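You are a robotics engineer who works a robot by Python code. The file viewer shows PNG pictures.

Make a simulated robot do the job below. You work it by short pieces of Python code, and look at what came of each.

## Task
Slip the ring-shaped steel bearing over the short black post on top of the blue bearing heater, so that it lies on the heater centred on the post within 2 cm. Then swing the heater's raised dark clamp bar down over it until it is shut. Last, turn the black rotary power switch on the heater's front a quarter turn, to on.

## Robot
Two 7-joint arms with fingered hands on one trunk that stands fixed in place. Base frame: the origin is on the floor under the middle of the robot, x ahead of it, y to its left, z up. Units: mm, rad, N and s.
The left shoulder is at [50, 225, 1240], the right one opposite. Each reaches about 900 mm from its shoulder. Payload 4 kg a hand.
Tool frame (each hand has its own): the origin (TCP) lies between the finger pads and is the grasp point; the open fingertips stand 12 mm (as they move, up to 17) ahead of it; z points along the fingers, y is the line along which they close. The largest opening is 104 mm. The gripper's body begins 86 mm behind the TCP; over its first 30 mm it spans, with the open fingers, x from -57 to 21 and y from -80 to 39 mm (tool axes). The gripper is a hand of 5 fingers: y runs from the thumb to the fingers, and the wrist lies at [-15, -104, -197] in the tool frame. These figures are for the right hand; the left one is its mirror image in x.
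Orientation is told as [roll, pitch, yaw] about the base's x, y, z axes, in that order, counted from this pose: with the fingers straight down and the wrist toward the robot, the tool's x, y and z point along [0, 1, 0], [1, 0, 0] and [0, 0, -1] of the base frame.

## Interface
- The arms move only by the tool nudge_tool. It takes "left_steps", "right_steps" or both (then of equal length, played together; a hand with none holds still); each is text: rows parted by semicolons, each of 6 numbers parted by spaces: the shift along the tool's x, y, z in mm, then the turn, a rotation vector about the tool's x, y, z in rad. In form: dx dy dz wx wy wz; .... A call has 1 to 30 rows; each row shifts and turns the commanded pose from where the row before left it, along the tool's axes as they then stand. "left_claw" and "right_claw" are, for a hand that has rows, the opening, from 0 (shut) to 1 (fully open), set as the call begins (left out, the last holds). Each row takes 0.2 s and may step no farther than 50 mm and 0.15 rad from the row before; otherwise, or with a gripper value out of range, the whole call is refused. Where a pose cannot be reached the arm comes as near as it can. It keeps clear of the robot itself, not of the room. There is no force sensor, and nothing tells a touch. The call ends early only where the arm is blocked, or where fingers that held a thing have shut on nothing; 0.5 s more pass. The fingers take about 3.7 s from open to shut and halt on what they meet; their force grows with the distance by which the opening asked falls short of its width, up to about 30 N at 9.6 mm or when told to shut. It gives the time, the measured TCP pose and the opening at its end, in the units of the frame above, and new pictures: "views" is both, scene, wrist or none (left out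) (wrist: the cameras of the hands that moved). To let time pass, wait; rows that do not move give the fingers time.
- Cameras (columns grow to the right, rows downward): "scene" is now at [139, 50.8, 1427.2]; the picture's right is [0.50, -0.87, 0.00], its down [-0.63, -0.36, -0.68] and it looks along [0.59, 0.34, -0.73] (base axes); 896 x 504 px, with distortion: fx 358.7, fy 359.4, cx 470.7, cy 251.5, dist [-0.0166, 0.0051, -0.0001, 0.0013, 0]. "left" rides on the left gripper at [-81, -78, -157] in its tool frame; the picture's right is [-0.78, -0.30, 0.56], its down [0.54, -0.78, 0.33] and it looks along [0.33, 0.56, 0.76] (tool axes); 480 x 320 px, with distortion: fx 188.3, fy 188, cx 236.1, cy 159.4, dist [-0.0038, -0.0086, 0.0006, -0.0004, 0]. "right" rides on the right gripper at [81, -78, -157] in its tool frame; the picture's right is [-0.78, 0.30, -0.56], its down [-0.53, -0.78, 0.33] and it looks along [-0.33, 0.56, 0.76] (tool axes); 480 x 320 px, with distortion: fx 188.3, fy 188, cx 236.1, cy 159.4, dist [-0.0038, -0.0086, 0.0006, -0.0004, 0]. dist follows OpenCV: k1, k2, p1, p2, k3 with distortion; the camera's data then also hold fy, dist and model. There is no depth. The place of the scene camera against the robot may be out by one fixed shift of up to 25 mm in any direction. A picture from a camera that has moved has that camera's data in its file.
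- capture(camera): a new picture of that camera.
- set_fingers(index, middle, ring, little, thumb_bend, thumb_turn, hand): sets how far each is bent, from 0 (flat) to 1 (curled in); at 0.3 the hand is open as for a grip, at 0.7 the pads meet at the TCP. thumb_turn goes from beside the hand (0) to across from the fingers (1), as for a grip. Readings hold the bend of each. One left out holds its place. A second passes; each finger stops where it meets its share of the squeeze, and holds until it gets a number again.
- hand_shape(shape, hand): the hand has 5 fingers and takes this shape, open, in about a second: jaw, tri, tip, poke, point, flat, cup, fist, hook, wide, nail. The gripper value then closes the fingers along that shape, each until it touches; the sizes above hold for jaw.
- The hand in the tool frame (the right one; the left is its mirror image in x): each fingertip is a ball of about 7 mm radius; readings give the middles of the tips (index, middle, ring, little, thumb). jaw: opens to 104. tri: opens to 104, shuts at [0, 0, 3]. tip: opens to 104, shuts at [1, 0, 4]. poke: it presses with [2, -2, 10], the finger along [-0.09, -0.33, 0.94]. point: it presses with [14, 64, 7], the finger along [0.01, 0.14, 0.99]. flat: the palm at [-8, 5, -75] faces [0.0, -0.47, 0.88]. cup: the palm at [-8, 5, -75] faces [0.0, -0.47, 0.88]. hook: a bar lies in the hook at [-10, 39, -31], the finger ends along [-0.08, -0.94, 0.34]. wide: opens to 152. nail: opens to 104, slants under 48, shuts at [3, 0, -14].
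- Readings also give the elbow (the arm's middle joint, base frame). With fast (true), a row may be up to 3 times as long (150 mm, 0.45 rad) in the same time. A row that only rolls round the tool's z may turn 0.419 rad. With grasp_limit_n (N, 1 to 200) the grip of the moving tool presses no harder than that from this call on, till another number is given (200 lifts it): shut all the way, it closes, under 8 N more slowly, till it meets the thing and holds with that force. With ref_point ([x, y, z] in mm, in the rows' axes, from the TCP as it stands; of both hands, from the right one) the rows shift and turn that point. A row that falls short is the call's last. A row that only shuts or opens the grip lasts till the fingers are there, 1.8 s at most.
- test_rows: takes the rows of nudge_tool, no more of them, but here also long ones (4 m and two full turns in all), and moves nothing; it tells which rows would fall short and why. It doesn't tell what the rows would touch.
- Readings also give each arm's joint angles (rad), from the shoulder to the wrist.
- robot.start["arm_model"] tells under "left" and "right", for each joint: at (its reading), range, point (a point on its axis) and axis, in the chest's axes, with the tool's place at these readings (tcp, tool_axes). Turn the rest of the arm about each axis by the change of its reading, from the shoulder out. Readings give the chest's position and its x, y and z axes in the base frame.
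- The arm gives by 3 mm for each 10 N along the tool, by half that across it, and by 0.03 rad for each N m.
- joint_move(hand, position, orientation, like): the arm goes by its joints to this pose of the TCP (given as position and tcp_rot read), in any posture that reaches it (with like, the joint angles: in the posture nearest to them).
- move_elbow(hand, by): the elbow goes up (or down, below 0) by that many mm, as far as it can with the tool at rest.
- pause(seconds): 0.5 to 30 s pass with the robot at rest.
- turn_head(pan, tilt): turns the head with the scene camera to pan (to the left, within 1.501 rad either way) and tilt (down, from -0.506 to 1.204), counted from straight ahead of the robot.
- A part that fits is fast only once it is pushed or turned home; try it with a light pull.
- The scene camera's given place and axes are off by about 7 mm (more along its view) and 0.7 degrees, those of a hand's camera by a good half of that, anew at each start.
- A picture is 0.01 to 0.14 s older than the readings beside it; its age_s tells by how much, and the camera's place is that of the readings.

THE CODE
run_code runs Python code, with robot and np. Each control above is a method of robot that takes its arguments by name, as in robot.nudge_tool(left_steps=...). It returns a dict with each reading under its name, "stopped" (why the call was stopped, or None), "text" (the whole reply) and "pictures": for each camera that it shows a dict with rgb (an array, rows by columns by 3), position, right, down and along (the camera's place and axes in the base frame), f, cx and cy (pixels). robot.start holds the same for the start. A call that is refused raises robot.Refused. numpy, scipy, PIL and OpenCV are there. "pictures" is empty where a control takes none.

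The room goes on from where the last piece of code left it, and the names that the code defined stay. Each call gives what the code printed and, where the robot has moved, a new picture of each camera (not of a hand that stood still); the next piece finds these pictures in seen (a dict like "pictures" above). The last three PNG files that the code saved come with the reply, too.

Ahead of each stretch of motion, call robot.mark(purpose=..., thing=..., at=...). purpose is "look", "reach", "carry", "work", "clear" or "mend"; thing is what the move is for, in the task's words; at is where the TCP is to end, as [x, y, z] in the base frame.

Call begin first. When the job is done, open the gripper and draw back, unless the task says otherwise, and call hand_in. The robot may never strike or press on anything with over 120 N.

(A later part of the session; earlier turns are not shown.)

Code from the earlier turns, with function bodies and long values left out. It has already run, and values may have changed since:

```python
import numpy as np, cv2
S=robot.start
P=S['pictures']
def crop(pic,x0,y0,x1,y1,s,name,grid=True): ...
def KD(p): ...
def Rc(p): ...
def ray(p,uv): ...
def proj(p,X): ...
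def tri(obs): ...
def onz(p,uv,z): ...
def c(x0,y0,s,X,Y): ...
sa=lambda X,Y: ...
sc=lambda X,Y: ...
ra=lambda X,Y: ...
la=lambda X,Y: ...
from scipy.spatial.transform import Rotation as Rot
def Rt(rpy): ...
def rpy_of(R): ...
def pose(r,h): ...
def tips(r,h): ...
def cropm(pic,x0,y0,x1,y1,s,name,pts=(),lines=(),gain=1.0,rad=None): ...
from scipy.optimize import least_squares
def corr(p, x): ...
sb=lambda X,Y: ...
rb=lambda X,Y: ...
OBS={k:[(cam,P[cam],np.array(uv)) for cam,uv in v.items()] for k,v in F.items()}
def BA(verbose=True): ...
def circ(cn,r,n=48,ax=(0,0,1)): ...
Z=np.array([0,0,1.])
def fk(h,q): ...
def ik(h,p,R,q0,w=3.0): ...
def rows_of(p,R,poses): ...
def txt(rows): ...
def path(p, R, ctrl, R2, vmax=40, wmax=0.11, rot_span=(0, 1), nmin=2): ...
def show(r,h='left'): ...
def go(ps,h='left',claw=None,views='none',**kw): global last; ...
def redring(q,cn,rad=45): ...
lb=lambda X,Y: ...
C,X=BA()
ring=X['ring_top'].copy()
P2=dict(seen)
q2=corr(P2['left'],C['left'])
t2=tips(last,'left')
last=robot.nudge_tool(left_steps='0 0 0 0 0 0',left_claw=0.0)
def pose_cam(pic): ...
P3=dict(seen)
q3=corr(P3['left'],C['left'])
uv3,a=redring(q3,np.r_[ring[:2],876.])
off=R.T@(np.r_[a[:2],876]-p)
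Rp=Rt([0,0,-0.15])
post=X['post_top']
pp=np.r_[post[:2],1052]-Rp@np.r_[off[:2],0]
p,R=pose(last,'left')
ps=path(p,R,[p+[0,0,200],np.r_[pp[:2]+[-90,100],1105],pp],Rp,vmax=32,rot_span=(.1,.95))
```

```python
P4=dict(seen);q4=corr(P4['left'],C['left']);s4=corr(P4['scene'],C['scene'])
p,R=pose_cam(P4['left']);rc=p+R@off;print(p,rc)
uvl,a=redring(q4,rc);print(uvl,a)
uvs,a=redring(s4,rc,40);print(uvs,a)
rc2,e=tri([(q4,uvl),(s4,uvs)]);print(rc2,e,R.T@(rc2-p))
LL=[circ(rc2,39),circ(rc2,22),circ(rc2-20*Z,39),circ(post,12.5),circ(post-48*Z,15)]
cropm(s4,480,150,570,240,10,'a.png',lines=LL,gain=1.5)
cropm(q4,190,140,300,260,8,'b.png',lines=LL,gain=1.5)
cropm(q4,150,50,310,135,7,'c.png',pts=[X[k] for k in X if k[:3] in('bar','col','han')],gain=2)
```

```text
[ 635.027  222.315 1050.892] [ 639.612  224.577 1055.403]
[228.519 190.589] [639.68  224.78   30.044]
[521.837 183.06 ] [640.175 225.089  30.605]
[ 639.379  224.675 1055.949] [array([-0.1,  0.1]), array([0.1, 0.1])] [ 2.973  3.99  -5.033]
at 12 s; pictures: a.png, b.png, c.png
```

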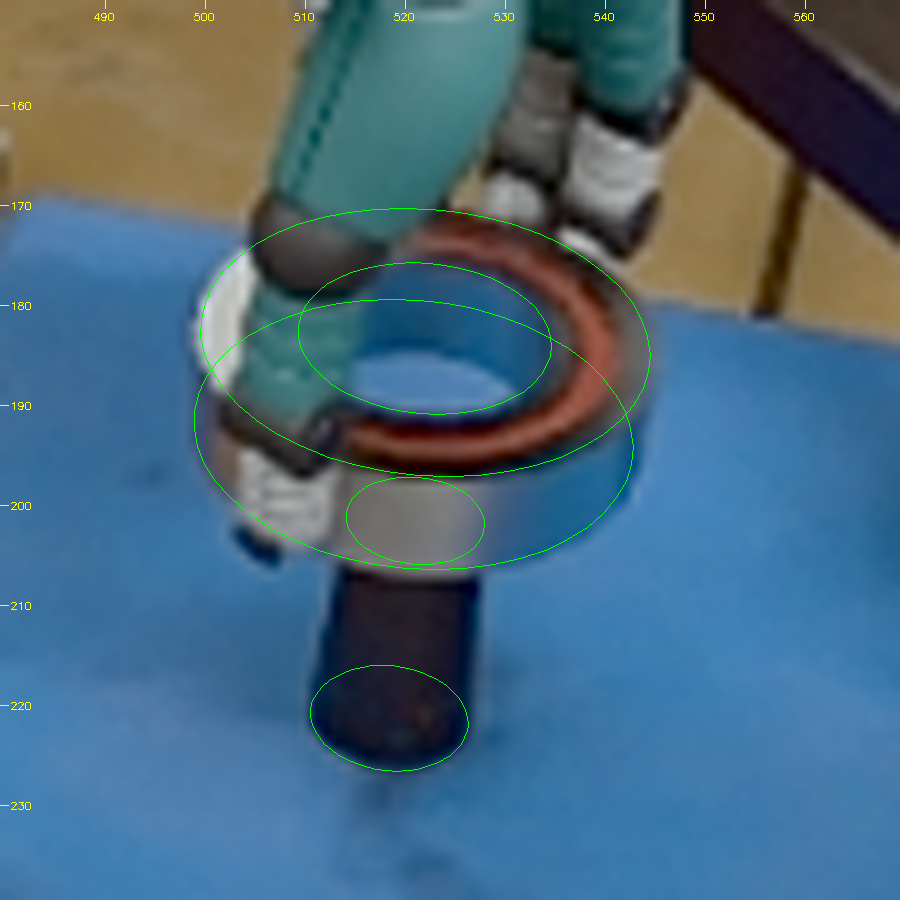

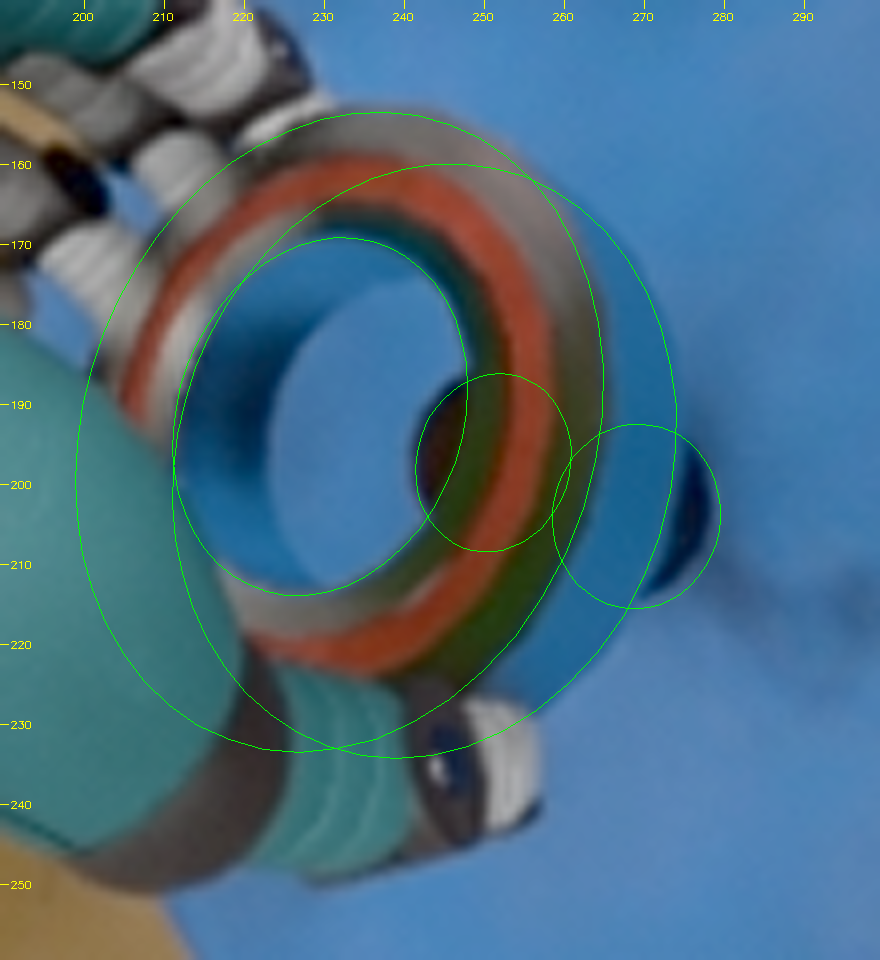

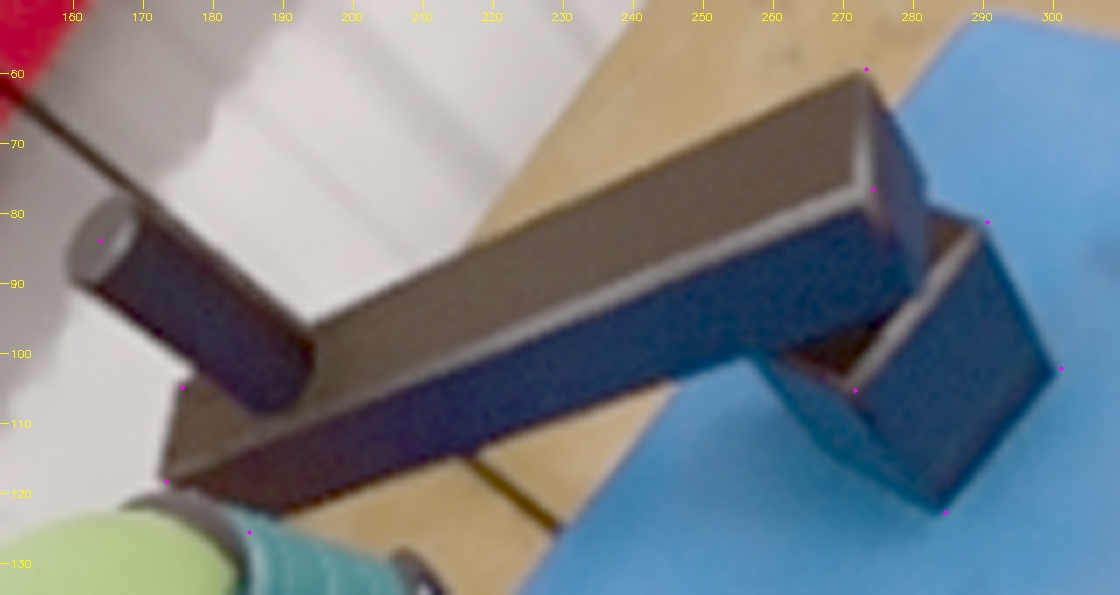

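```python
L4=P4['left'];lc=lambda X,Y:np.array(c(150,50,7,X,Y))
for k,uv in dict(handle_top=(101,241),bar_tip_topfront=(163,481),bar_tip_topback=(180,384),bar_root_topfront=(868,193),bar_root_topback=(862,69),col_bot_fl=(940,516),col_bot_fr=(1057,371),col_top_fl=(853,390),col_top_fr=(983,222)).items(): OBS[k].append(('left',L4,lc(*uv)))
OBS['ring_held']=[('left',L4,uvl),('scene',P4['scene'],uvs)]
C,X=BA(False)
for k in X: print(k,X[k].round(1))
d=np.r_[X['post_top'][:2]-X['ring_held'][:2],X['col_bot_fl'][2]+21-X['ring_held'][2]];print(d)
p,R=pose(last,'left')
robot.mark(purpose='carry',thing='ring-shaped steel bearing',at=[float(v) for v in (p+d).round()])
go([(p+np.r_[d[:2]*f_,d[2]*z_],R) for f_,z_ in [(.7,.1),(1,.28),(1,.5),(1,.7),(1,.86),(1,.95),(1,1)]]);
```

```text
post_top [ 638.7  221.8 1017.3]
handle_top [ 810.3  224.1 1096.6]
bar_tip_topfront [ 823.2  264.8 1045.3]
bar_tip_botfront [ 823.5  264.5 1019.2]
bar_tip_topback [ 847.7  251.  1045.3]
bar_root_topfront [ 724.4  116.4 1047.1]
bar_root_topback [ 748.2  101.9 1047.1]
col_bot_fl [723.3 136.8 969.3]
col_bot_fr [732.3 100.3 969.2]
col_top_fl [ 723.3  136.9 1016. ]
col_top_fr [ 732.3  100.3 1016.1]
ring_top [433.6 445.7 877. ]
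plate_tl [496.4 303.6 958.6]
plate_tr [518.2 213.5 958.6]
plate_br [518.2 213.3 865.6]
green [511.7 181.7 922.4]
label_br [570.8 -13.  861.1]
label_bl [535.9 137.8 861.1]
pad_fr [773.8 419.3 875.1]
pad_br [903.6 448.7 875.2]
fin_tip [472.7 266.3 927.2]
fin_mark_in [475.6 254.1 915. ]
plate_bl [496.5 303.6 865.7]
ring_held [ 639.4  224.5 1056.1]
[ -0.745  -2.763 -65.786]
stopped None t 13.9
  position [632.3, 218.3, 987.4]
  tcp_rot [-0.002, -0.005, -0.146]
  gripper_width 70.1
  shape jaw
  bend [0.43, 0.42, 0.48, 0.48, 0.45, 0.99]
  fingertips [[-6.0, 41.4, 4.6], [11.1, 43.1, 4.6], [26.3, 36.0, 1.0], [42.8, 38.2, -12.0], [-0.3, -41.8, 4.4]]
  joint angles [0.843, 0.627, -0.653, 1.679, 0.693, -1.414, 0.463]
  elbow [279.8, 423.0, 1058.8]
  err [-2.4 -0.6  1.8] [ 0.001 -0.    -0.001]
at 14 s; pictures: scene, left
```

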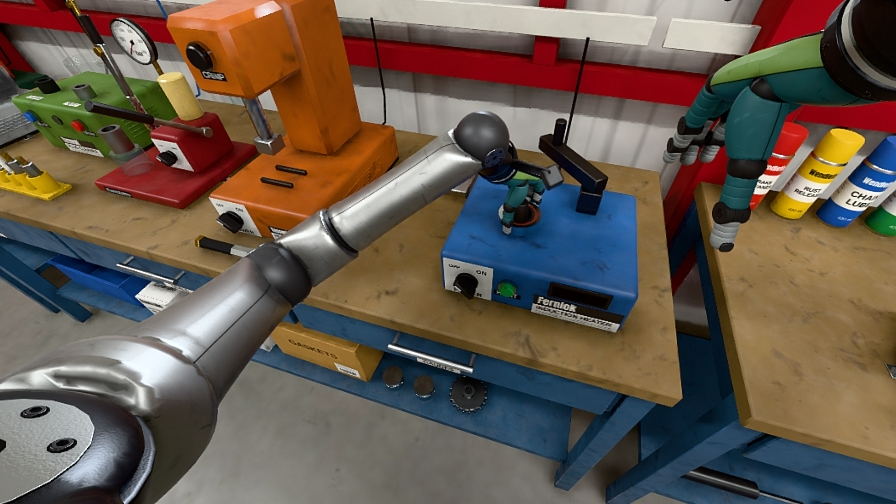

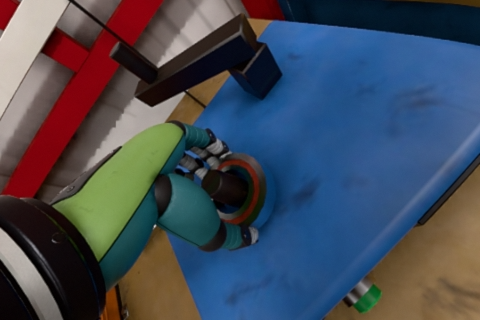

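```python
P5=dict(seen);q5=corr(P5['left'],C['left']);s5=corr(P5['scene'],C['scene'])
p,R=pose_cam(P5['left']);rc=p+R@np.array([3,4,-5.]);print(p,rc,redring(q5,rc),redring(s5,rc,40))
nn=np.array([0.972,0.235,0]);nn/=np.linalg.norm(nn);ll=np.cross(Z,nn)
sw=(X['plate_tl']+X['plate_tr']+X['plate_bl']+X['plate_br'])/4
def Rsw(side,t,a):
    z=np.cos(t)*nn-np.sin(t)*Z;y=side*ll;return Rot.from_rotvec(nn*a).as_matrix()@np.array([np.cross(y,z),y,z]).T
def sim(h,q,ps):
    out=[]
    for a,b in ps:
        q,e=ik(h,a,b,q);out.append((q,e))
    return out
for h in ['left','right']:
  for side in [1,-1]:
    for t in [.6,.9,1.2]:
        p,R=pose(last,h);q=np.array(last[h+'_joint angles'])
        g=sw-21*nn
        o=sim(h,q,path(p,R,[g],Rsw(side,t,-np.pi/4),vmax=80,wmax=.25))
        o2=sim(h,o[-1][0],[(g,Rsw(side,t,a)) for a in np.linspace(-np.pi/4,np.pi/4,7)])
        print(h,side,t,'err',round(max(e for _,e in o),1),round(max(e for _,e in o2),1))
        for i in (0,3,6): print('   ',o2[i][0].round(2),fk(h,o2[i][0])[2][3].round(),fk(h,o2[i][0])[2][5].round())
```

```text
[632.575 217.24  986.942] [636.941 219.637 991.962] (array([228.765, 190.338]), array([637.074, 219.064,  29.872])) (array([519.837, 212.791]), array([637.158, 220.586,  29.543]))
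left 1 0.6 err 0.0 0.0
    [-0.1  -0.01 -0.05  2.26 -0.31 -1.48  2.43] [ 36. 219. 890.] [ 321.  210. 1056.]
    [-0.    0.08 -0.41  2.04 -1.01 -1.64  2.3 ] [ 67. 243. 890.] [ 345.  112. 1011.]
    [ 0.08  0.18 -0.65  1.72 -1.51 -1.74  2.08] [ 92. 275. 896.] [354.  74. 908.]
left 1 0.9 err 0.0 0.0
    [ 0.04  0.19 -0.02  2.23  0.06 -1.75  2.35] [ 83. 291. 897.] [ 350.  250. 1089.]
    [ 0.18  0.15 -0.45  2.03 -0.75 -1.98  2.1 ] [131. 270. 902.] [ 381.  120. 1057.]
    [ 0.22  0.13 -0.68  1.65 -1.39 -1.98  1.84] [142. 256. 903.] [398.  50. 941.]
left 1 1.2 err 0.0 67.6
    [ 0.18  0.32 -0.01  2.11  0.37 -1.95  2.25] [130. 335. 917.] [ 392.  284. 1112.]
    [ 1.18  0.76 -1.54  1.92  0.79 -1.98  2.97] [ 297.  453. 1139.] [ 441.  159. 1091.]
    [ 1.62  0.03 -2.54  1.38  1.42 -1.98  2.97] [ 401.  225. 1240.] [500.  46. 981.]
left -1 0.6 err 0.0 0.1
    [-0.32  0.79 -0.16  1.9  -0.08  0.38  0.12] [ -8. 472. 998.] [299. 374. 926.]
    [ 0.16  1.22 -0.72  2.2   0.14 -0.42 -0.25] [  87.  549. 1111.] [ 312.  319. 1036.]
    [ 0.58  0.92 -1.03  2.23  0.27 -1.39 -0.84] [ 182.  494. 1058.] [ 340.  204. 1074.]
left -1 0.9 err 0.0 0.4
    [ 0.07  1.21 -0.7   1.84  0.42  0.51  0.07] [  75.  548. 1107.] [335. 412. 954.]
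    [ 1.04  1.31 -1.53  2.14  0.7  -0.42 -0.32] [ 144.  559. 1186.] [ 355.  329. 1076.]
    [ 1.26  0.91 -1.66  2.12  0.7  -1.39 -0.44] [ 270.  488. 1167.] [ 389.  187. 1102.]
left -1 1.2 err 0.1 0.0
    [-0.07  0.67  0.05  1.7   2.08 -1.01 -1.69] [ 52. 444. 966.] [382. 442. 972.]
    [ 0.24  0.89 -0.3   2.01  1.21 -1.14 -0.94] [ 123.  494. 1027.] [ 407.  342. 1101.]
    [ 0.69  0.65 -0.81  1.95  0.65 -1.85 -0.75] [ 243.  426. 1027.] [ 445.  182. 1120.]
right 1 0.6 err 0.0 0.0
    [ 1.41 -0.37 -1.93  1.32  0.71 -1.17 -0.45] [ 364.  -81. 1181.] [ 334.  231. 1074.]
    [ 1.11  0.02 -1.69  1.59  0.13 -0.71 -0.02] [ 362. -212. 1081.] [ 361.  116. 1036.]
    [ 0.42  0.04 -1.07  1.46 -0.27  0.06  0.04] [ 203. -222.  925.] [375.  60. 926.]
right 1 0.9 err 14.7 14.7
    [ 1.16 -0.37 -1.57  1.18  0.65 -1.42 -0.68] [ 343.  -79. 1113.] [ 368.  250. 1102.]
    [ 0.93 -0.03 -1.34  1.5   0.62 -0.88 -0.55] [ 333. -195. 1036.] [ 404.  126. 1076.]
    [ 0.87  0.17 -1.51  1.42  0.87  0.14 -0.43] [ 318. -264. 1017.] [424.  43. 954.]
right 1 1.2 err 42.6 42.6
    [ 1.26 -0.37 -1.57  1.09  0.94 -1.45 -0.58] [ 353.  -79. 1141.] [ 408.  246. 1124.]
    [ 1.11 -0.08 -1.4   1.32  1.09 -0.91 -0.6 ] [ 362. -178. 1088.] [ 456.  139. 1101.]
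    [ 0.61 -0.   -0.92  1.27  1.76 -0.67 -1.55] [ 260. -208.  960.] [480.  38. 972.]
right -1 0.6 err 90.0 90.0
    [ 0.6  -0.37 -1.57  1.07 -1.01 -1.94  2.28] [230. -79. 977.] [265. 245. 926.]
    [ 0.81 -0.37 -1.56  1.23 -0.25 -1.94  2.97] [ 281.  -79. 1020.] [ 290.  251. 1015.]
    [ 0.39 -0.37 -1.02  1.46 -0.44 -1.52  2.97] [181. -82. 948.] [ 321.  197. 1056.]
right -1 0.9 err 126.0 126.0
    [ 0.57 -0.37 -1.45  1.12 -0.98 -1.98  2.09] [225. -79. 973.] [281. 246. 953.]
    [ 1.   -0.37 -1.57  1.23  0.21 -1.97  2.93] [ 318.  -79. 1067.] [ 326.  251. 1062.]
    [ 0.68 -0.3  -1.12  1.41  0.08 -1.63  2.97] [ 263. -105.  989.] [ 363.  194. 1089.]
right -1 1.2 err 170.3 170.3
    [ 0.53 -0.37 -1.3   1.14 -1.01 -1.98  1.91] [215. -80. 967.] [303. 239. 968.]
    [ 1.16 -0.37 -1.57  1.17  0.62 -1.95  2.86] [ 342.  -79. 1111.] [ 369.  250. 1100.]
    [ 1.04 -0.2  -1.35  1.32  0.75 -1.51  2.97] [ 345. -138. 1073.] [ 416.  183. 1112.]
at 14 s; pictures: none, as the robot has not moved
```

```python
ht=X['handle_top'];piv=np.array([745.9,123.2,0])
Rb=Rt([0,-0.3,-0.6]);print(Rb.T)
pin=np.r_[ht[:2],1072.]
pin_t=np.array([2.,0,3.5])
pb=pin-Rb@pin_t
p,R=pose(last,'left')
up=[(p,R),(p+12*Z,R),(p+38*Z,R),(p+62*Z,R)]
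ps=path(up[-1][0],R,[up[-1][0]+[10,0,90],pb+[-15,10,115],pb],Rb,vmax=32,rot_span=(0,.8))
def swing(p,R,a): 
    Rz=Rot.from_rotvec(Z*a).as_matrix();return piv+Rz@(p-piv)
arc=[]
for u in np.linspace(0,1,15)[1:]:
    Rn=Rt([0,-0.3,-0.6+0.9*u]);arc.append((swing(pin,None,1.41*u)-Rn@pin_t,Rn))
for a_,b_ in ps: print(a_.round(),(a_+b_@[3,35,11]).round(),(a_+b_@[0,-35,11]).round())
t=robot.test_rows(left_steps=txt(rows_of(p,R,up[1:]+ps+arc)));print(t['text'])
print('bench back edge',onz(s5,(600,163),856))
```

```text
[[ 0.565  0.825 -0.   ]
 [ 0.788 -0.539  0.296]
 [ 0.244 -0.167 -0.955]]
[ 635.  218. 1062.] [ 670.  215. 1051.] [ 600.  224. 1050.]
[ 644.  219. 1084.] [ 679.  214. 1075.] [ 610.  227. 1071.]
[ 663.  221. 1109.] [ 698.  213. 1101.] [ 631.  230. 1094.]
[ 688.  222. 1127.] [ 723.  212. 1121.] [ 657.  234. 1111.]
[ 716.  224. 1139.] [ 750.  212. 1134.] [ 687.  237. 1121.]
[ 747.  226. 1142.] [ 780.  211. 1139.] [ 719.  241. 1123.]
[ 776.  226. 1132.] [ 809.  209. 1131.] [ 750.  243. 1112.]
[ 797.  226. 1110.] [ 829.  207. 1110.] [ 772.  243. 1090.]
[ 806.  224. 1087.] [ 838.  206. 1087.] [ 781.  241. 1067.]
[ 808.  223. 1075.] [ 840.  205. 1075.] [ 783.  240. 1054.]
every row is in reach
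left fingertips at the last pose, as now bent (base frame): [[698.0, 205.0, 1083.0], [694.0, 222.0, 1083.0], [682.0, 235.0, 1085.0], [676.0, 250.0, 1097.0], [620.0, 187.0, 1058.0]]
bench back edge [1102.848  166.682  856.   ]
at 14 s; pictures: scene
```

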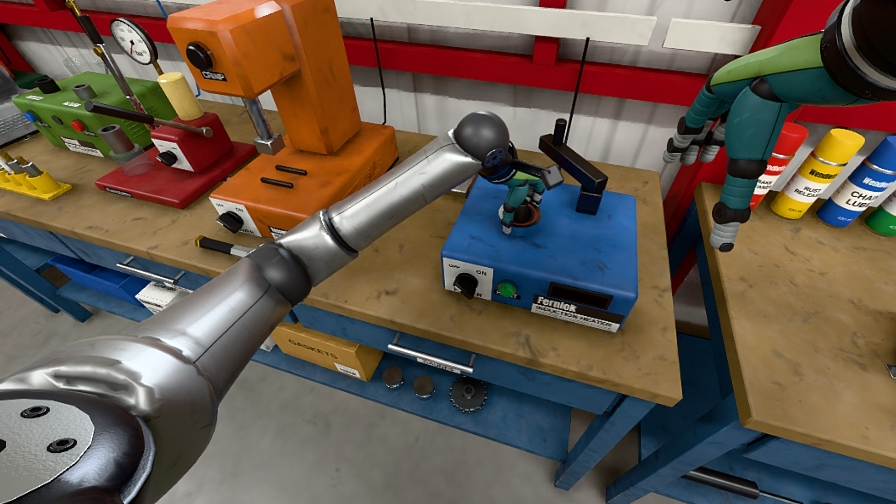

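```python
fl=lambda v:[float(x) for x in np.round(v)]
robot.mark(purpose='clear',thing='ring-shaped steel bearing',at=fl(up[-1][0]))
go(up,claw=0.88)
robot.mark(purpose='reach',thing='clamp bar',at=fl(pb))
p,R=pose(last,'left')
go(path(p,R,[p+[10,0,90],pb+[-15,10,115],pb],Rb,vmax=30,rot_span=(0,.8)),claw=0.48);
```

```text
stopped None t 16.0
  position [629.4, 219.0, 1048.7]
  tcp_rot [-0.002, -0.005, -0.146]
  gripper_width 93.7
  shape jaw
  bend [0.35, 0.35, 0.35, 0.38, 0.33, 0.98]
  fingertips [[-5.5, 52.8, 4.4], [12.7, 53.4, 4.0], [27.3, 53.1, 0.3], [42.4, 49.0, -14.5], [0.3, -53.7, 3.4]]
  joint angles [0.946, 0.62, -0.623, 1.703, 0.747, -1.538, 0.463]
  elbow [296.5, 418.7, 1080.5]
  err [-2.9  0.7 -0.7] [0. 0. 0.]
stopped None t 18.5
  position [815.3, 220.3, 1076.1]
  tcp_rot [-0.002, -0.303, -0.599]
  gripper_width 50.6
  shape jaw
  bend [0.51, 0.51, 0.51, 0.5, 0.51, 1.0]
  fingertips [[-5.3, 33.0, 3.7], [11.0, 32.1, 3.6], [26.7, 32.4, 1.3], [42.5, 35.6, -12.2], [0.0, -33.1, 2.9]]
  joint angles [1.248, 0.333, -0.504, 0.731, 1.11, -1.056, -0.593]
  elbow [374.2, 332.3, 1150.1]
  err [ 7.  -2.7  0.8] [-0.003 -0.001  0.   ]
at 18 s; pictures: scene, left
```

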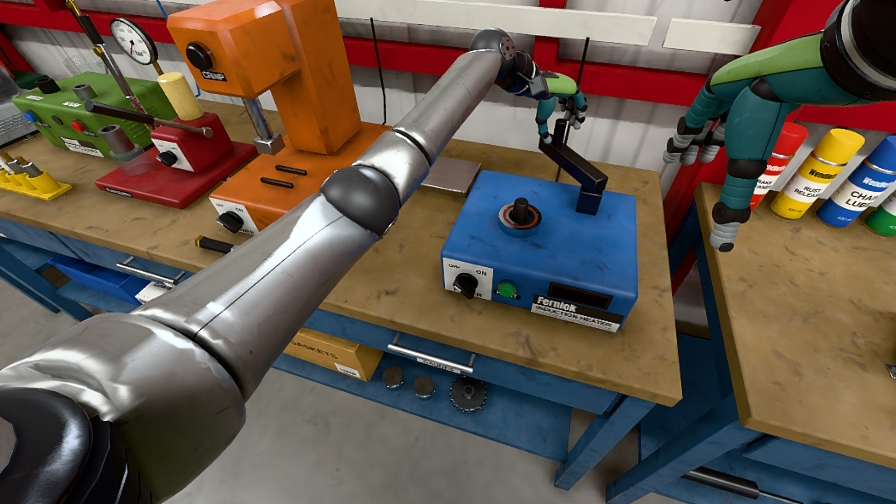

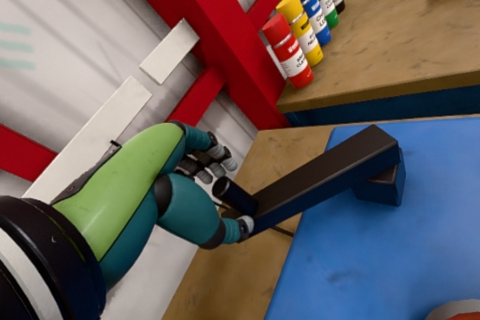

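```python
P6=dict(seen);q6=corr(P6['left'],C['left']);s6=corr(P6['scene'],C['scene'])
pc,Rcam=pose_cam(P6['left']);print(pc,pose(last,'left')[0],fk('left',last['left_joint angles'])[0])
print(redring(s6,np.array([638,221,991.]),40))
LL=[circ(ht,10),circ(ht-51*Z,10)]
cropm(q6,180,120,290,260,7,'a.png',tips(last,'left'),lines=LL,gain=1.8,rad=7)
cropm(s6,520,85,630,230,7,'b.png',tips(last,'left'),lines=LL,gain=1.8,rad=7)
cropm(q6,330,110,420,220,8,'c.png',pts=[X[k] for k in X if k[:3] in('bar','col','han')],gain=2)
```

```text
[ 813.421  218.483 1075.354] [ 815.3  220.3 1076.1] [ 814.297  219.078 1076.223]
(array([519.822, 215.157]), array([632.254, 218.16 ,  29.194]))
at 18 s; pictures: a.png, b.png, c.png
```

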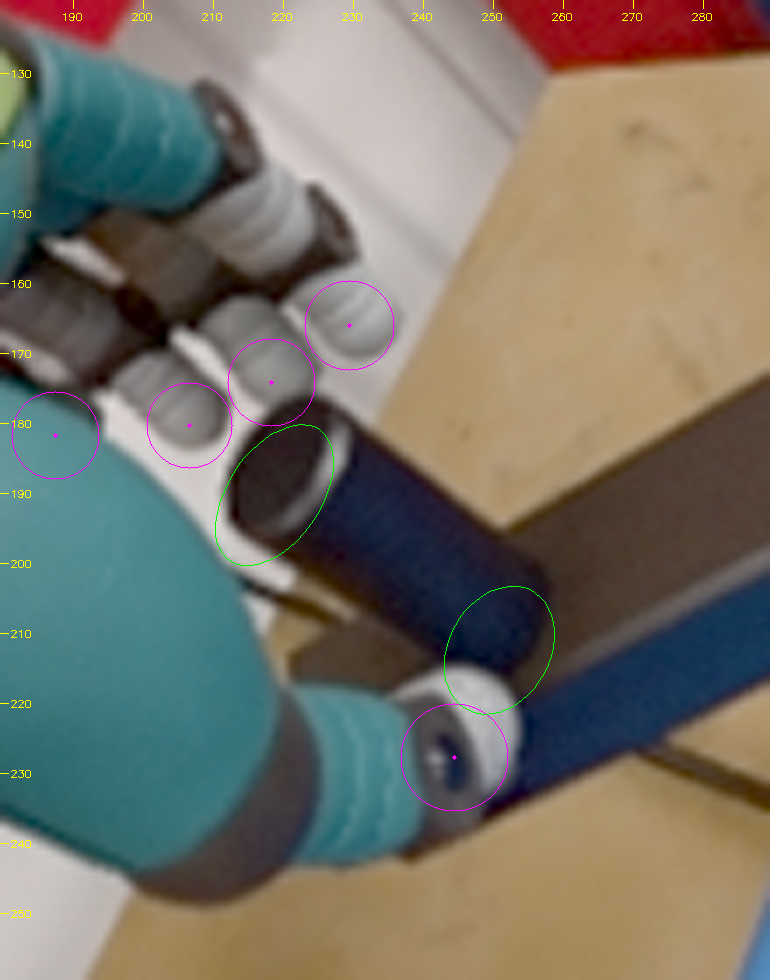

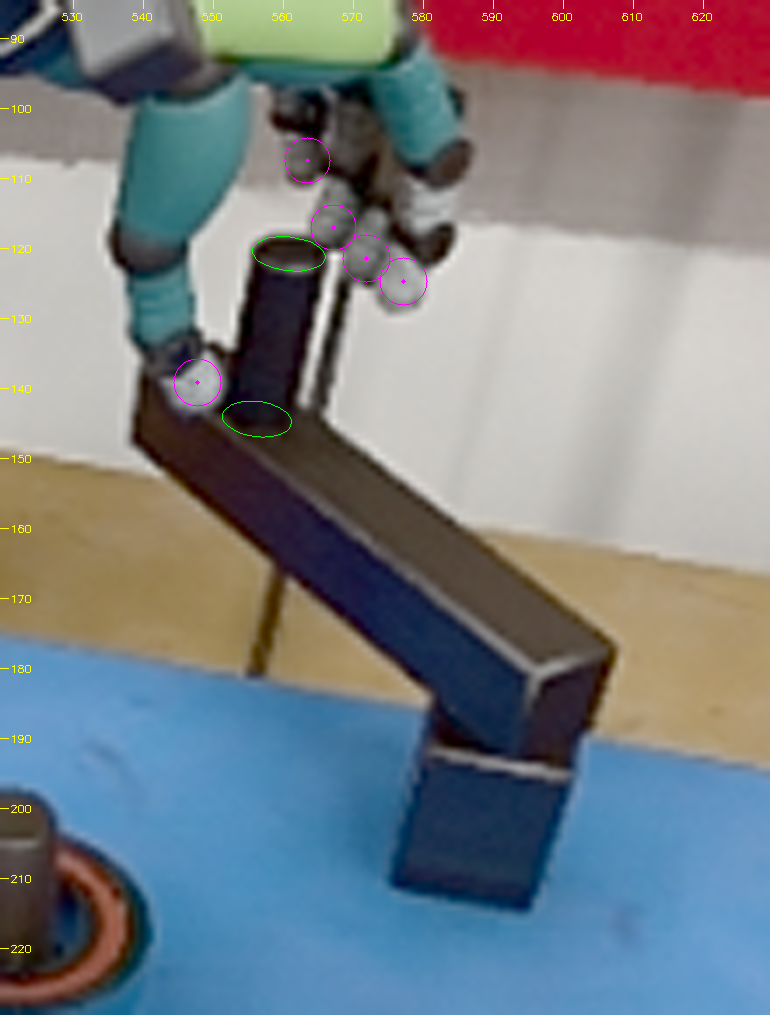

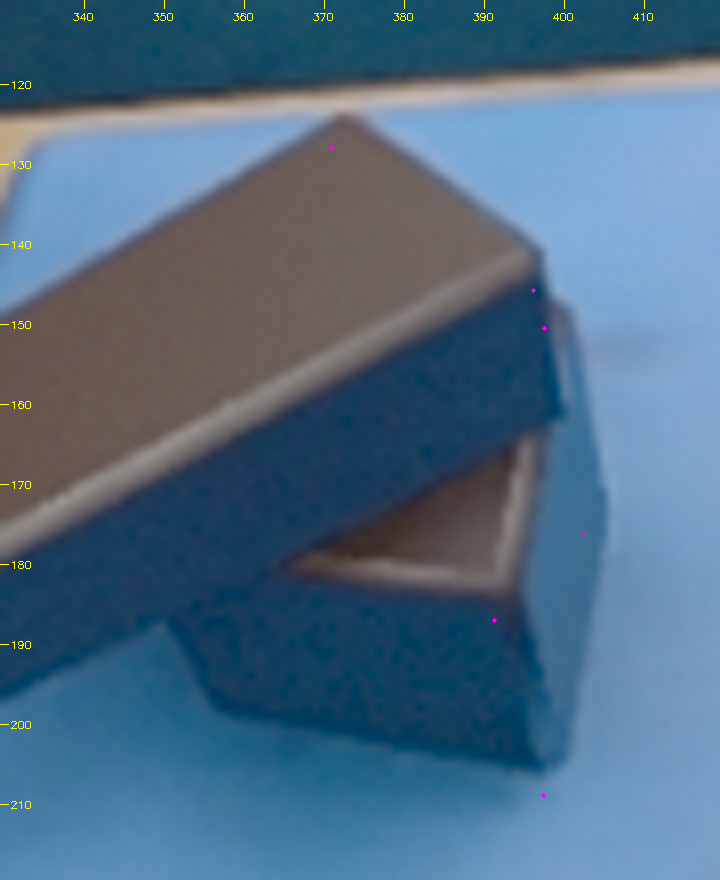

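```python
l6=lambda X,Y:np.array(c(330,110,8,X,Y))
ob=[(X['handle_top'],np.array(c(180,120,7,288,465))),(X['bar_root_topback'],l6(346,110)),(X['bar_root_topfront'],l6(543,257)),(X['col_top_fl'],l6(515,591)),(X['col_top_fr'],l6(570,301)),(X['col_bot_fl'],l6(565,775)),(X['col_bot_fr'],l6(610,510)),(X['bar_tip_topback'],np.array(c(180,120,7,289,655)))]
def fitshift(q,ob):
    f=lambda d:np.concatenate([proj(q,Xk-d)[0]-uv for Xk,uv in ob]);s=least_squares(f,np.zeros(3));return s.x,s.fun.round(1)
dsh,e=fitshift(q6,ob);print(dsh,e)
print('pin in tool',Rcam.T@(pin-pc-dsh),P6['left']['age_s'])
r=robot.capture(camera='left');pic=r['pictures']['left'];print(pic['position'],P6['left']['position'],pic['age_s'])
g=lambda a:cv2.cvtColor(a,cv2.COLOR_RGB2GRAY).astype(np.float32)[90:250,270:450]
print(cv2.phaseCorrelate(g(P6['left']['rgb']),g(pic['rgb'])))
for qq in ([0.962,0.621,-0.63,1.679,0.757,-1.531,0.452],[0.843,0.627,-0.653,1.679,0.693,-1.414,0.463],[0.946,0.62,-0.623,1.703,0.747,-1.538,0.463]): print(fk('left',qq)[0])
cropm(s6,485,185,560,245,12,'a.png',lines=[circ([632.3,218.2,991],39),circ([632.3,218.2,970],39),circ(X['post_top'],12.5)],gain=1.5)
```

```text
[ 0.561  3.702 -0.886] [-0.1  0.4  0.6  0.8  1.6 -0.2 -0.  -0.3 -0.8 -0.3 -0.5 -0.7 -1.1 -0.3 -0.2  0.8]
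pin in tool [-0.489 -4.634  1.147] 0.034
[ 667.9  220.  1202.3] [ 667.9  220.  1202.3] 0.034
((0.011080879390860332, 0.0054229375827503645), 0.9858081540134218)
[ 635.71   221.105 1051.602]
[632.654 218.357 988.081]
[ 630.614  217.822 1049.523]
at 18 s; pictures: a.png
```

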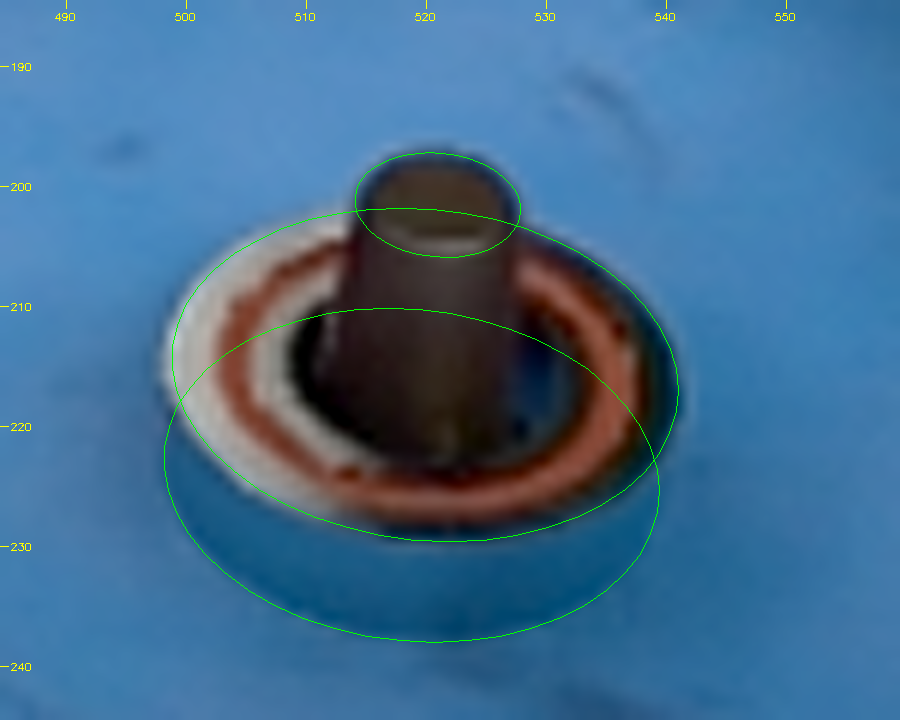

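```python
cmd=[np.array([814.,221.7,1074.8]),Rb.copy()]
def go2(ps,claw=None,**kw):
    global last
    r=rows_of(cmd[0],cmd[1],ps);a={'left_steps':txt(r)};a.update(kw)
    if claw is not None:a['left_claw']=claw
    last=robot.nudge_tool(**a);show(last);cmd[:]=[ps[-1][0].copy(),ps[-1][1].copy()]
    p2,R2=pose(last,'left');print('  err',(p2-ps[-1][0]).round(1),Rot.from_matrix(R2@ps[-1][1].T).as_rotvec().round(3))
robot.mark(purpose='reach',thing='clamp bar',at=fl(pb))
p0=cmd[0].copy()
go2([(p0+(pb-p0)*u,Rb) for u in (.5,1,1,1,1,1)],claw=0.0,grasp_limit_n=20)
```

```text
stopped None t 20.1
  position [808.0, 222.1, 1076.9]
  tcp_rot [0.0, -0.303, -0.599]
  gripper_width 20.3
  shape jaw
  bend [0.63, 0.65, 0.7, 0.66, 0.6, 1.0]
  fingertips [[-6.3, 15.7, 3.8], [10.9, 14.6, 3.5], [27.6, 5.8, 1.2], [43.2, 15.0, -12.4], [0.1, -20.2, 3.1]]
  joint angles [1.222, 0.356, -0.504, 0.792, 1.107, -1.068, -0.564]
  elbow [367.9, 337.6, 1144.3]
  err [-0.3 -0.9  1.6] [-0.002 -0.002  0.001]
at 20 s; pictures: scene, left
```

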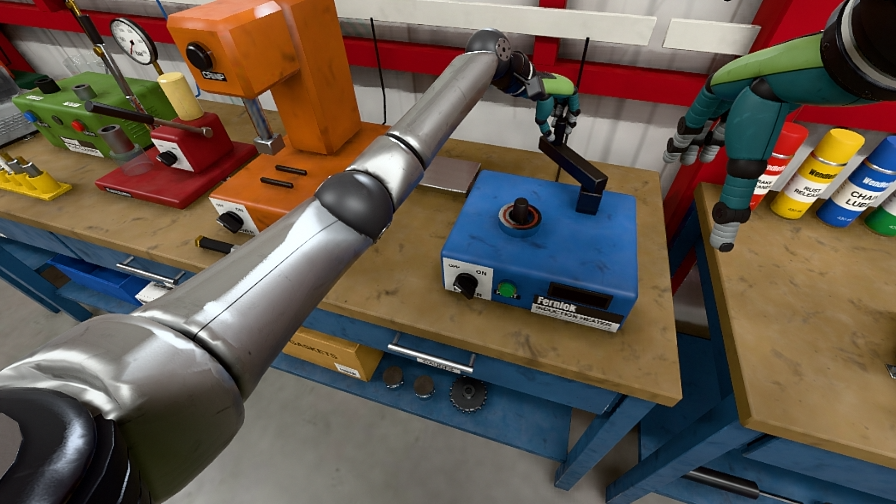

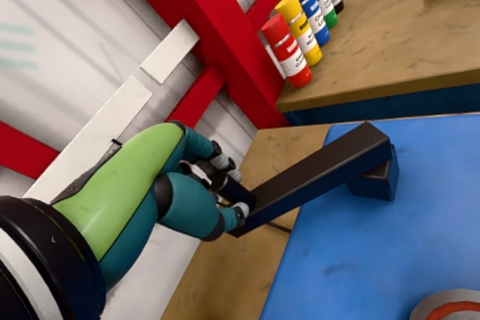

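```python
def arcpose(a):
    Rn=Rt([0,-0.3,-0.6+0.9*a/1.41]);return (swing(pin,None,a)-Rn@pin_t,Rn)
robot.mark(purpose='work',thing='clamp bar',at=fl(arcpose(1.41)[0]))
go2([arcpose(a) for a in (.03,.09,.17,.25,.33,.40)])
```

```text
stopped None t 21.8
  position [762.4, 240.5, 1076.9]
  tcp_rot [0.004, -0.298, -0.341]
  gripper_width 14.6
  shape jaw
  bend [0.63, 0.65, 0.69, 0.69, 0.63, 1.0]
  fingertips [[-6.3, 15.7, 3.8], [10.9, 13.3, 4.0], [26.6, 9.3, 0.5], [43.1, 11.3, -11.6], [-1.1, -14.9, 1.8]]
  joint angles [1.049, 0.515, -0.559, 1.253, 0.852, -1.082, -0.021]
  elbow [327.1, 388.5, 1097.7]
  err [-1.9  0.8  1.6] [0.004 0.001 0.005]
at 22 s; pictures: scene, left
```

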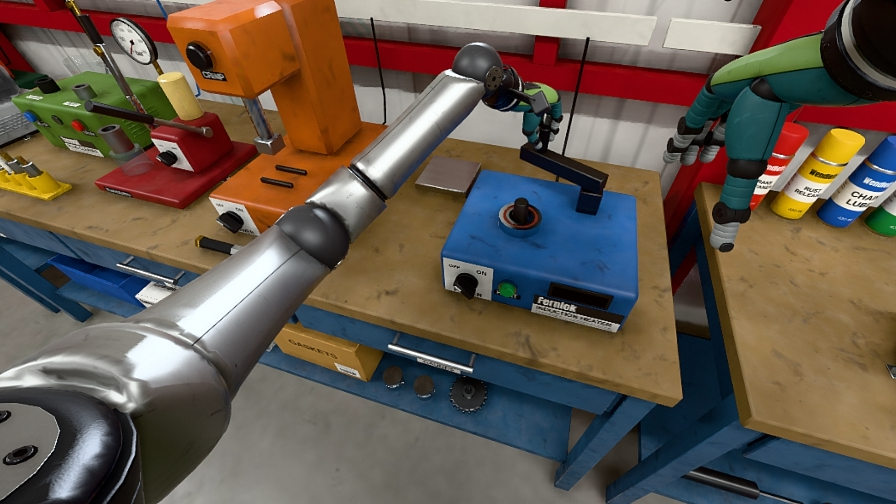

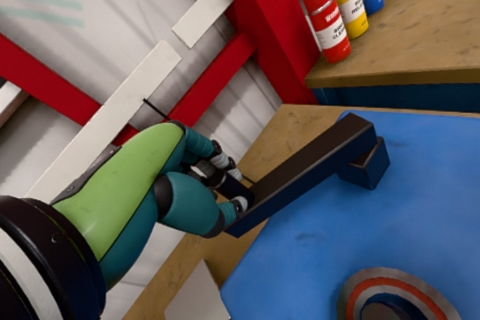

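```python
go2([arcpose(a) for a in (.46,.56,.67,.78,.89,1.0,1.11,1.21,1.29,1.35,1.40,1.43)])
def barlines(a):
    h=np.radians(56.3)+a;d=np.array([np.cos(h),np.sin(h),0]);n=np.cross(Z,d)
    cs=[piv+d*u+n*v for u,v in ((-17,14),(161.5,14),(161.5,-14),(-17,-14),(-17,14))]
    return [np.array(cs)+1046*Z,np.array(cs)+1019*Z]
sp=robot.capture(camera='scene')['pictures']['scene'];lp=robot.capture(camera='left')['pictures']['left']
cropm(corr(sp,C['scene']),480,130,630,250,7,'a.png',lines=barlines(1.41),gain=1.7)
cropm(corr(lp,C['left']),170,50,400,280,4,'b.png',lines=barlines(1.41),gain=1.7)
```

```text
stopped None t 24.4
  position [652.5, 201.2, 1074.9]
  tcp_rot [-0.001, -0.301, 0.315]
  gripper_width 14.1
  shape jaw
  bend [0.64, 0.64, 0.69, 0.69, 0.64, 1.0]
  fingertips [[-6.3, 15.7, 3.8], [11.5, 14.1, 3.9], [26.6, 9.3, 0.5], [43.1, 11.3, -11.6], [-1.6, -12.8, 1.6]]
  joint angles [0.887, 0.452, -0.639, 1.812, 0.14, -1.663, 0.864]
  elbow [310.1, 365.9, 1052.9]
  err [-2.2  2.3 -0.4] [-0.001 -0.001  0.002]
at 24 s; pictures: scene, left, a.png, b.png
```

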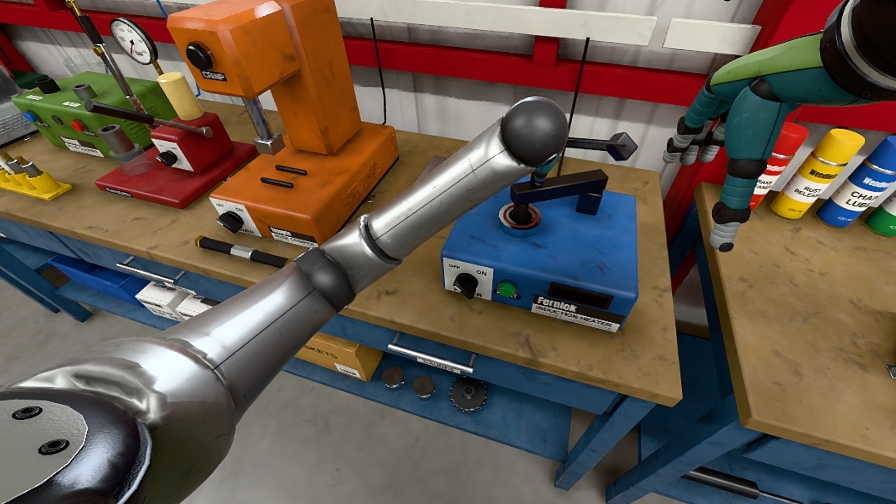

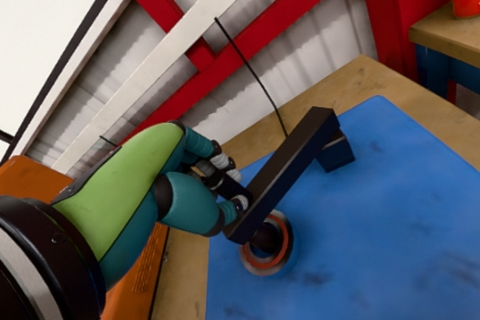

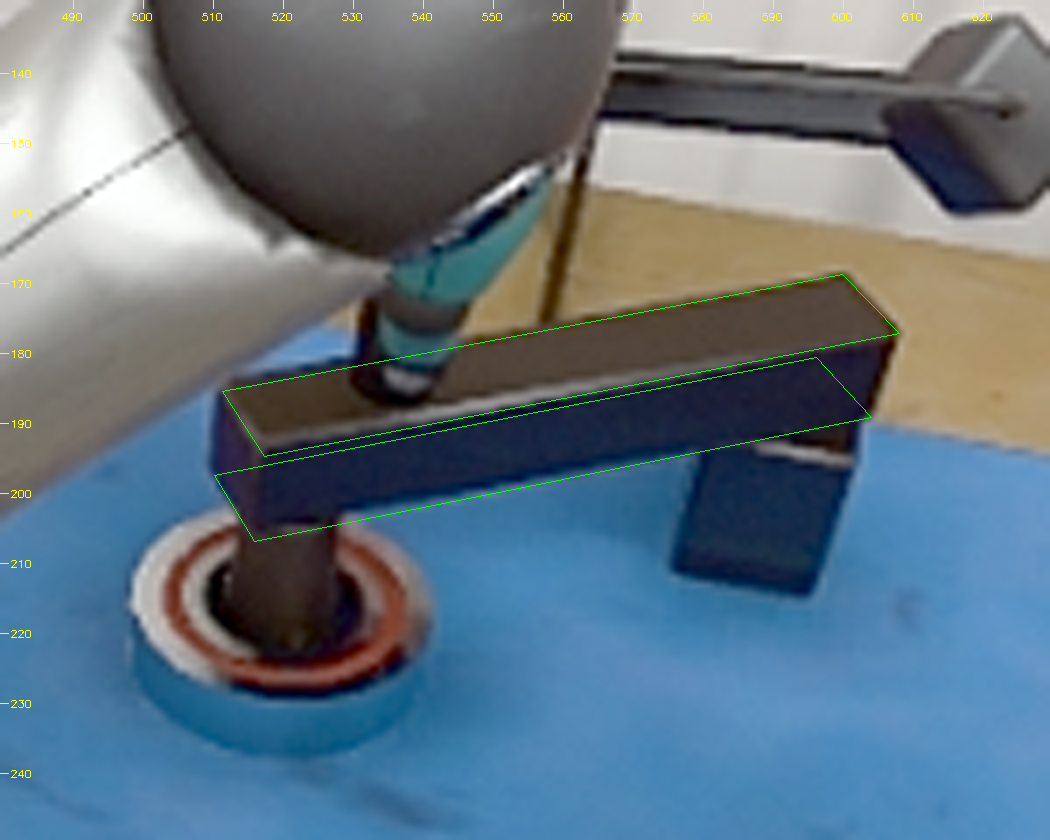

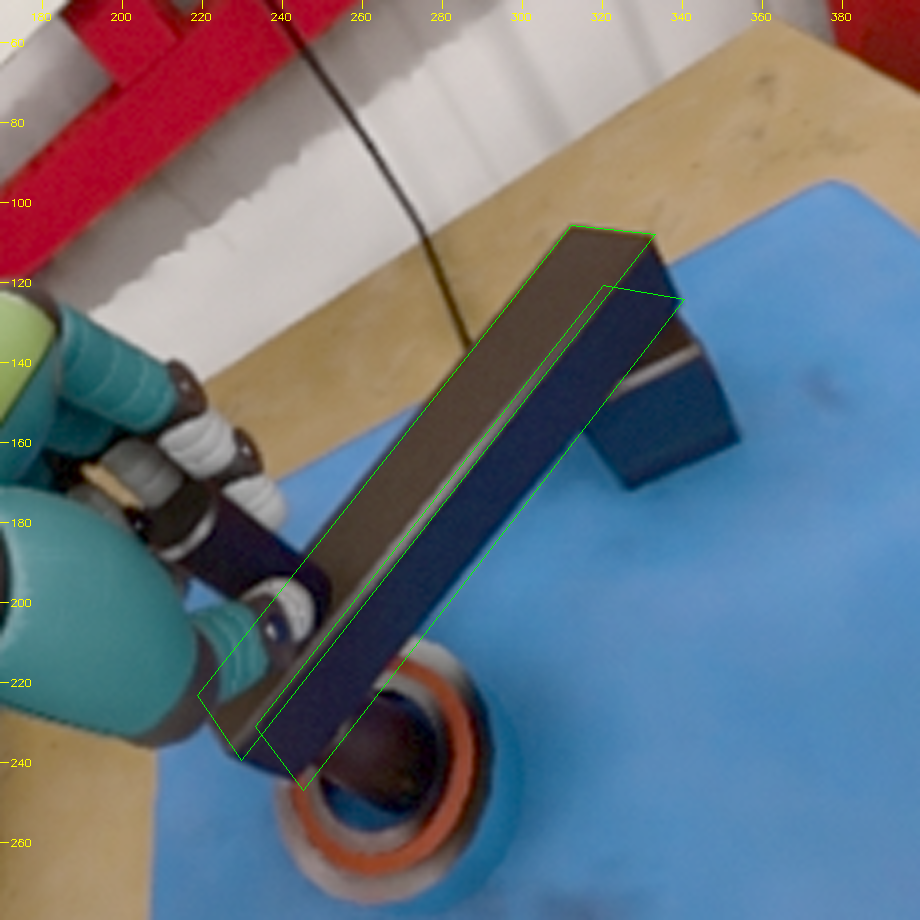

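```python
robot.mark(purpose='work',thing='clamp bar',at=fl(arcpose(1.465)[0]))
go2([arcpose(a) for a in (1.448,1.465)])
sp2=robot.capture(camera='scene')['pictures']['scene'];lp2=robot.capture(camera='left')['pictures']['left']
cropm(corr(sp2,C['scene']),480,130,630,250,7,'a.png',lines=barlines(1.41),gain=1.7)
cropm(corr(lp2,C['left']),170,50,400,280,4,'b.png',lines=barlines(1.41),gain=1.7)
```

```text
stopped None t 25.1
  position [651.9, 199.2, 1075.7]
  tcp_rot [-0.005, -0.3, 0.343]
  gripper_width 13.9
  shape jaw
  bend [0.64, 0.64, 0.69, 0.69, 0.64, 1.0]
  fingertips [[-6.3, 15.7, 3.8], [11.5, 14.1, 3.9], [26.6, 9.3, 0.5], [43.1, 11.3, -11.6], [-0.6, -11.9, 2.5]]
  joint angles [0.897, 0.449, -0.658, 1.812, 0.126, -1.686, 0.897]
  elbow [313.7, 365.7, 1052.0]
  err [-0.2  3.5  0.4] [-0.005 -0.002  0.006]
at 25 s; pictures: scene, a.png, b.png
```

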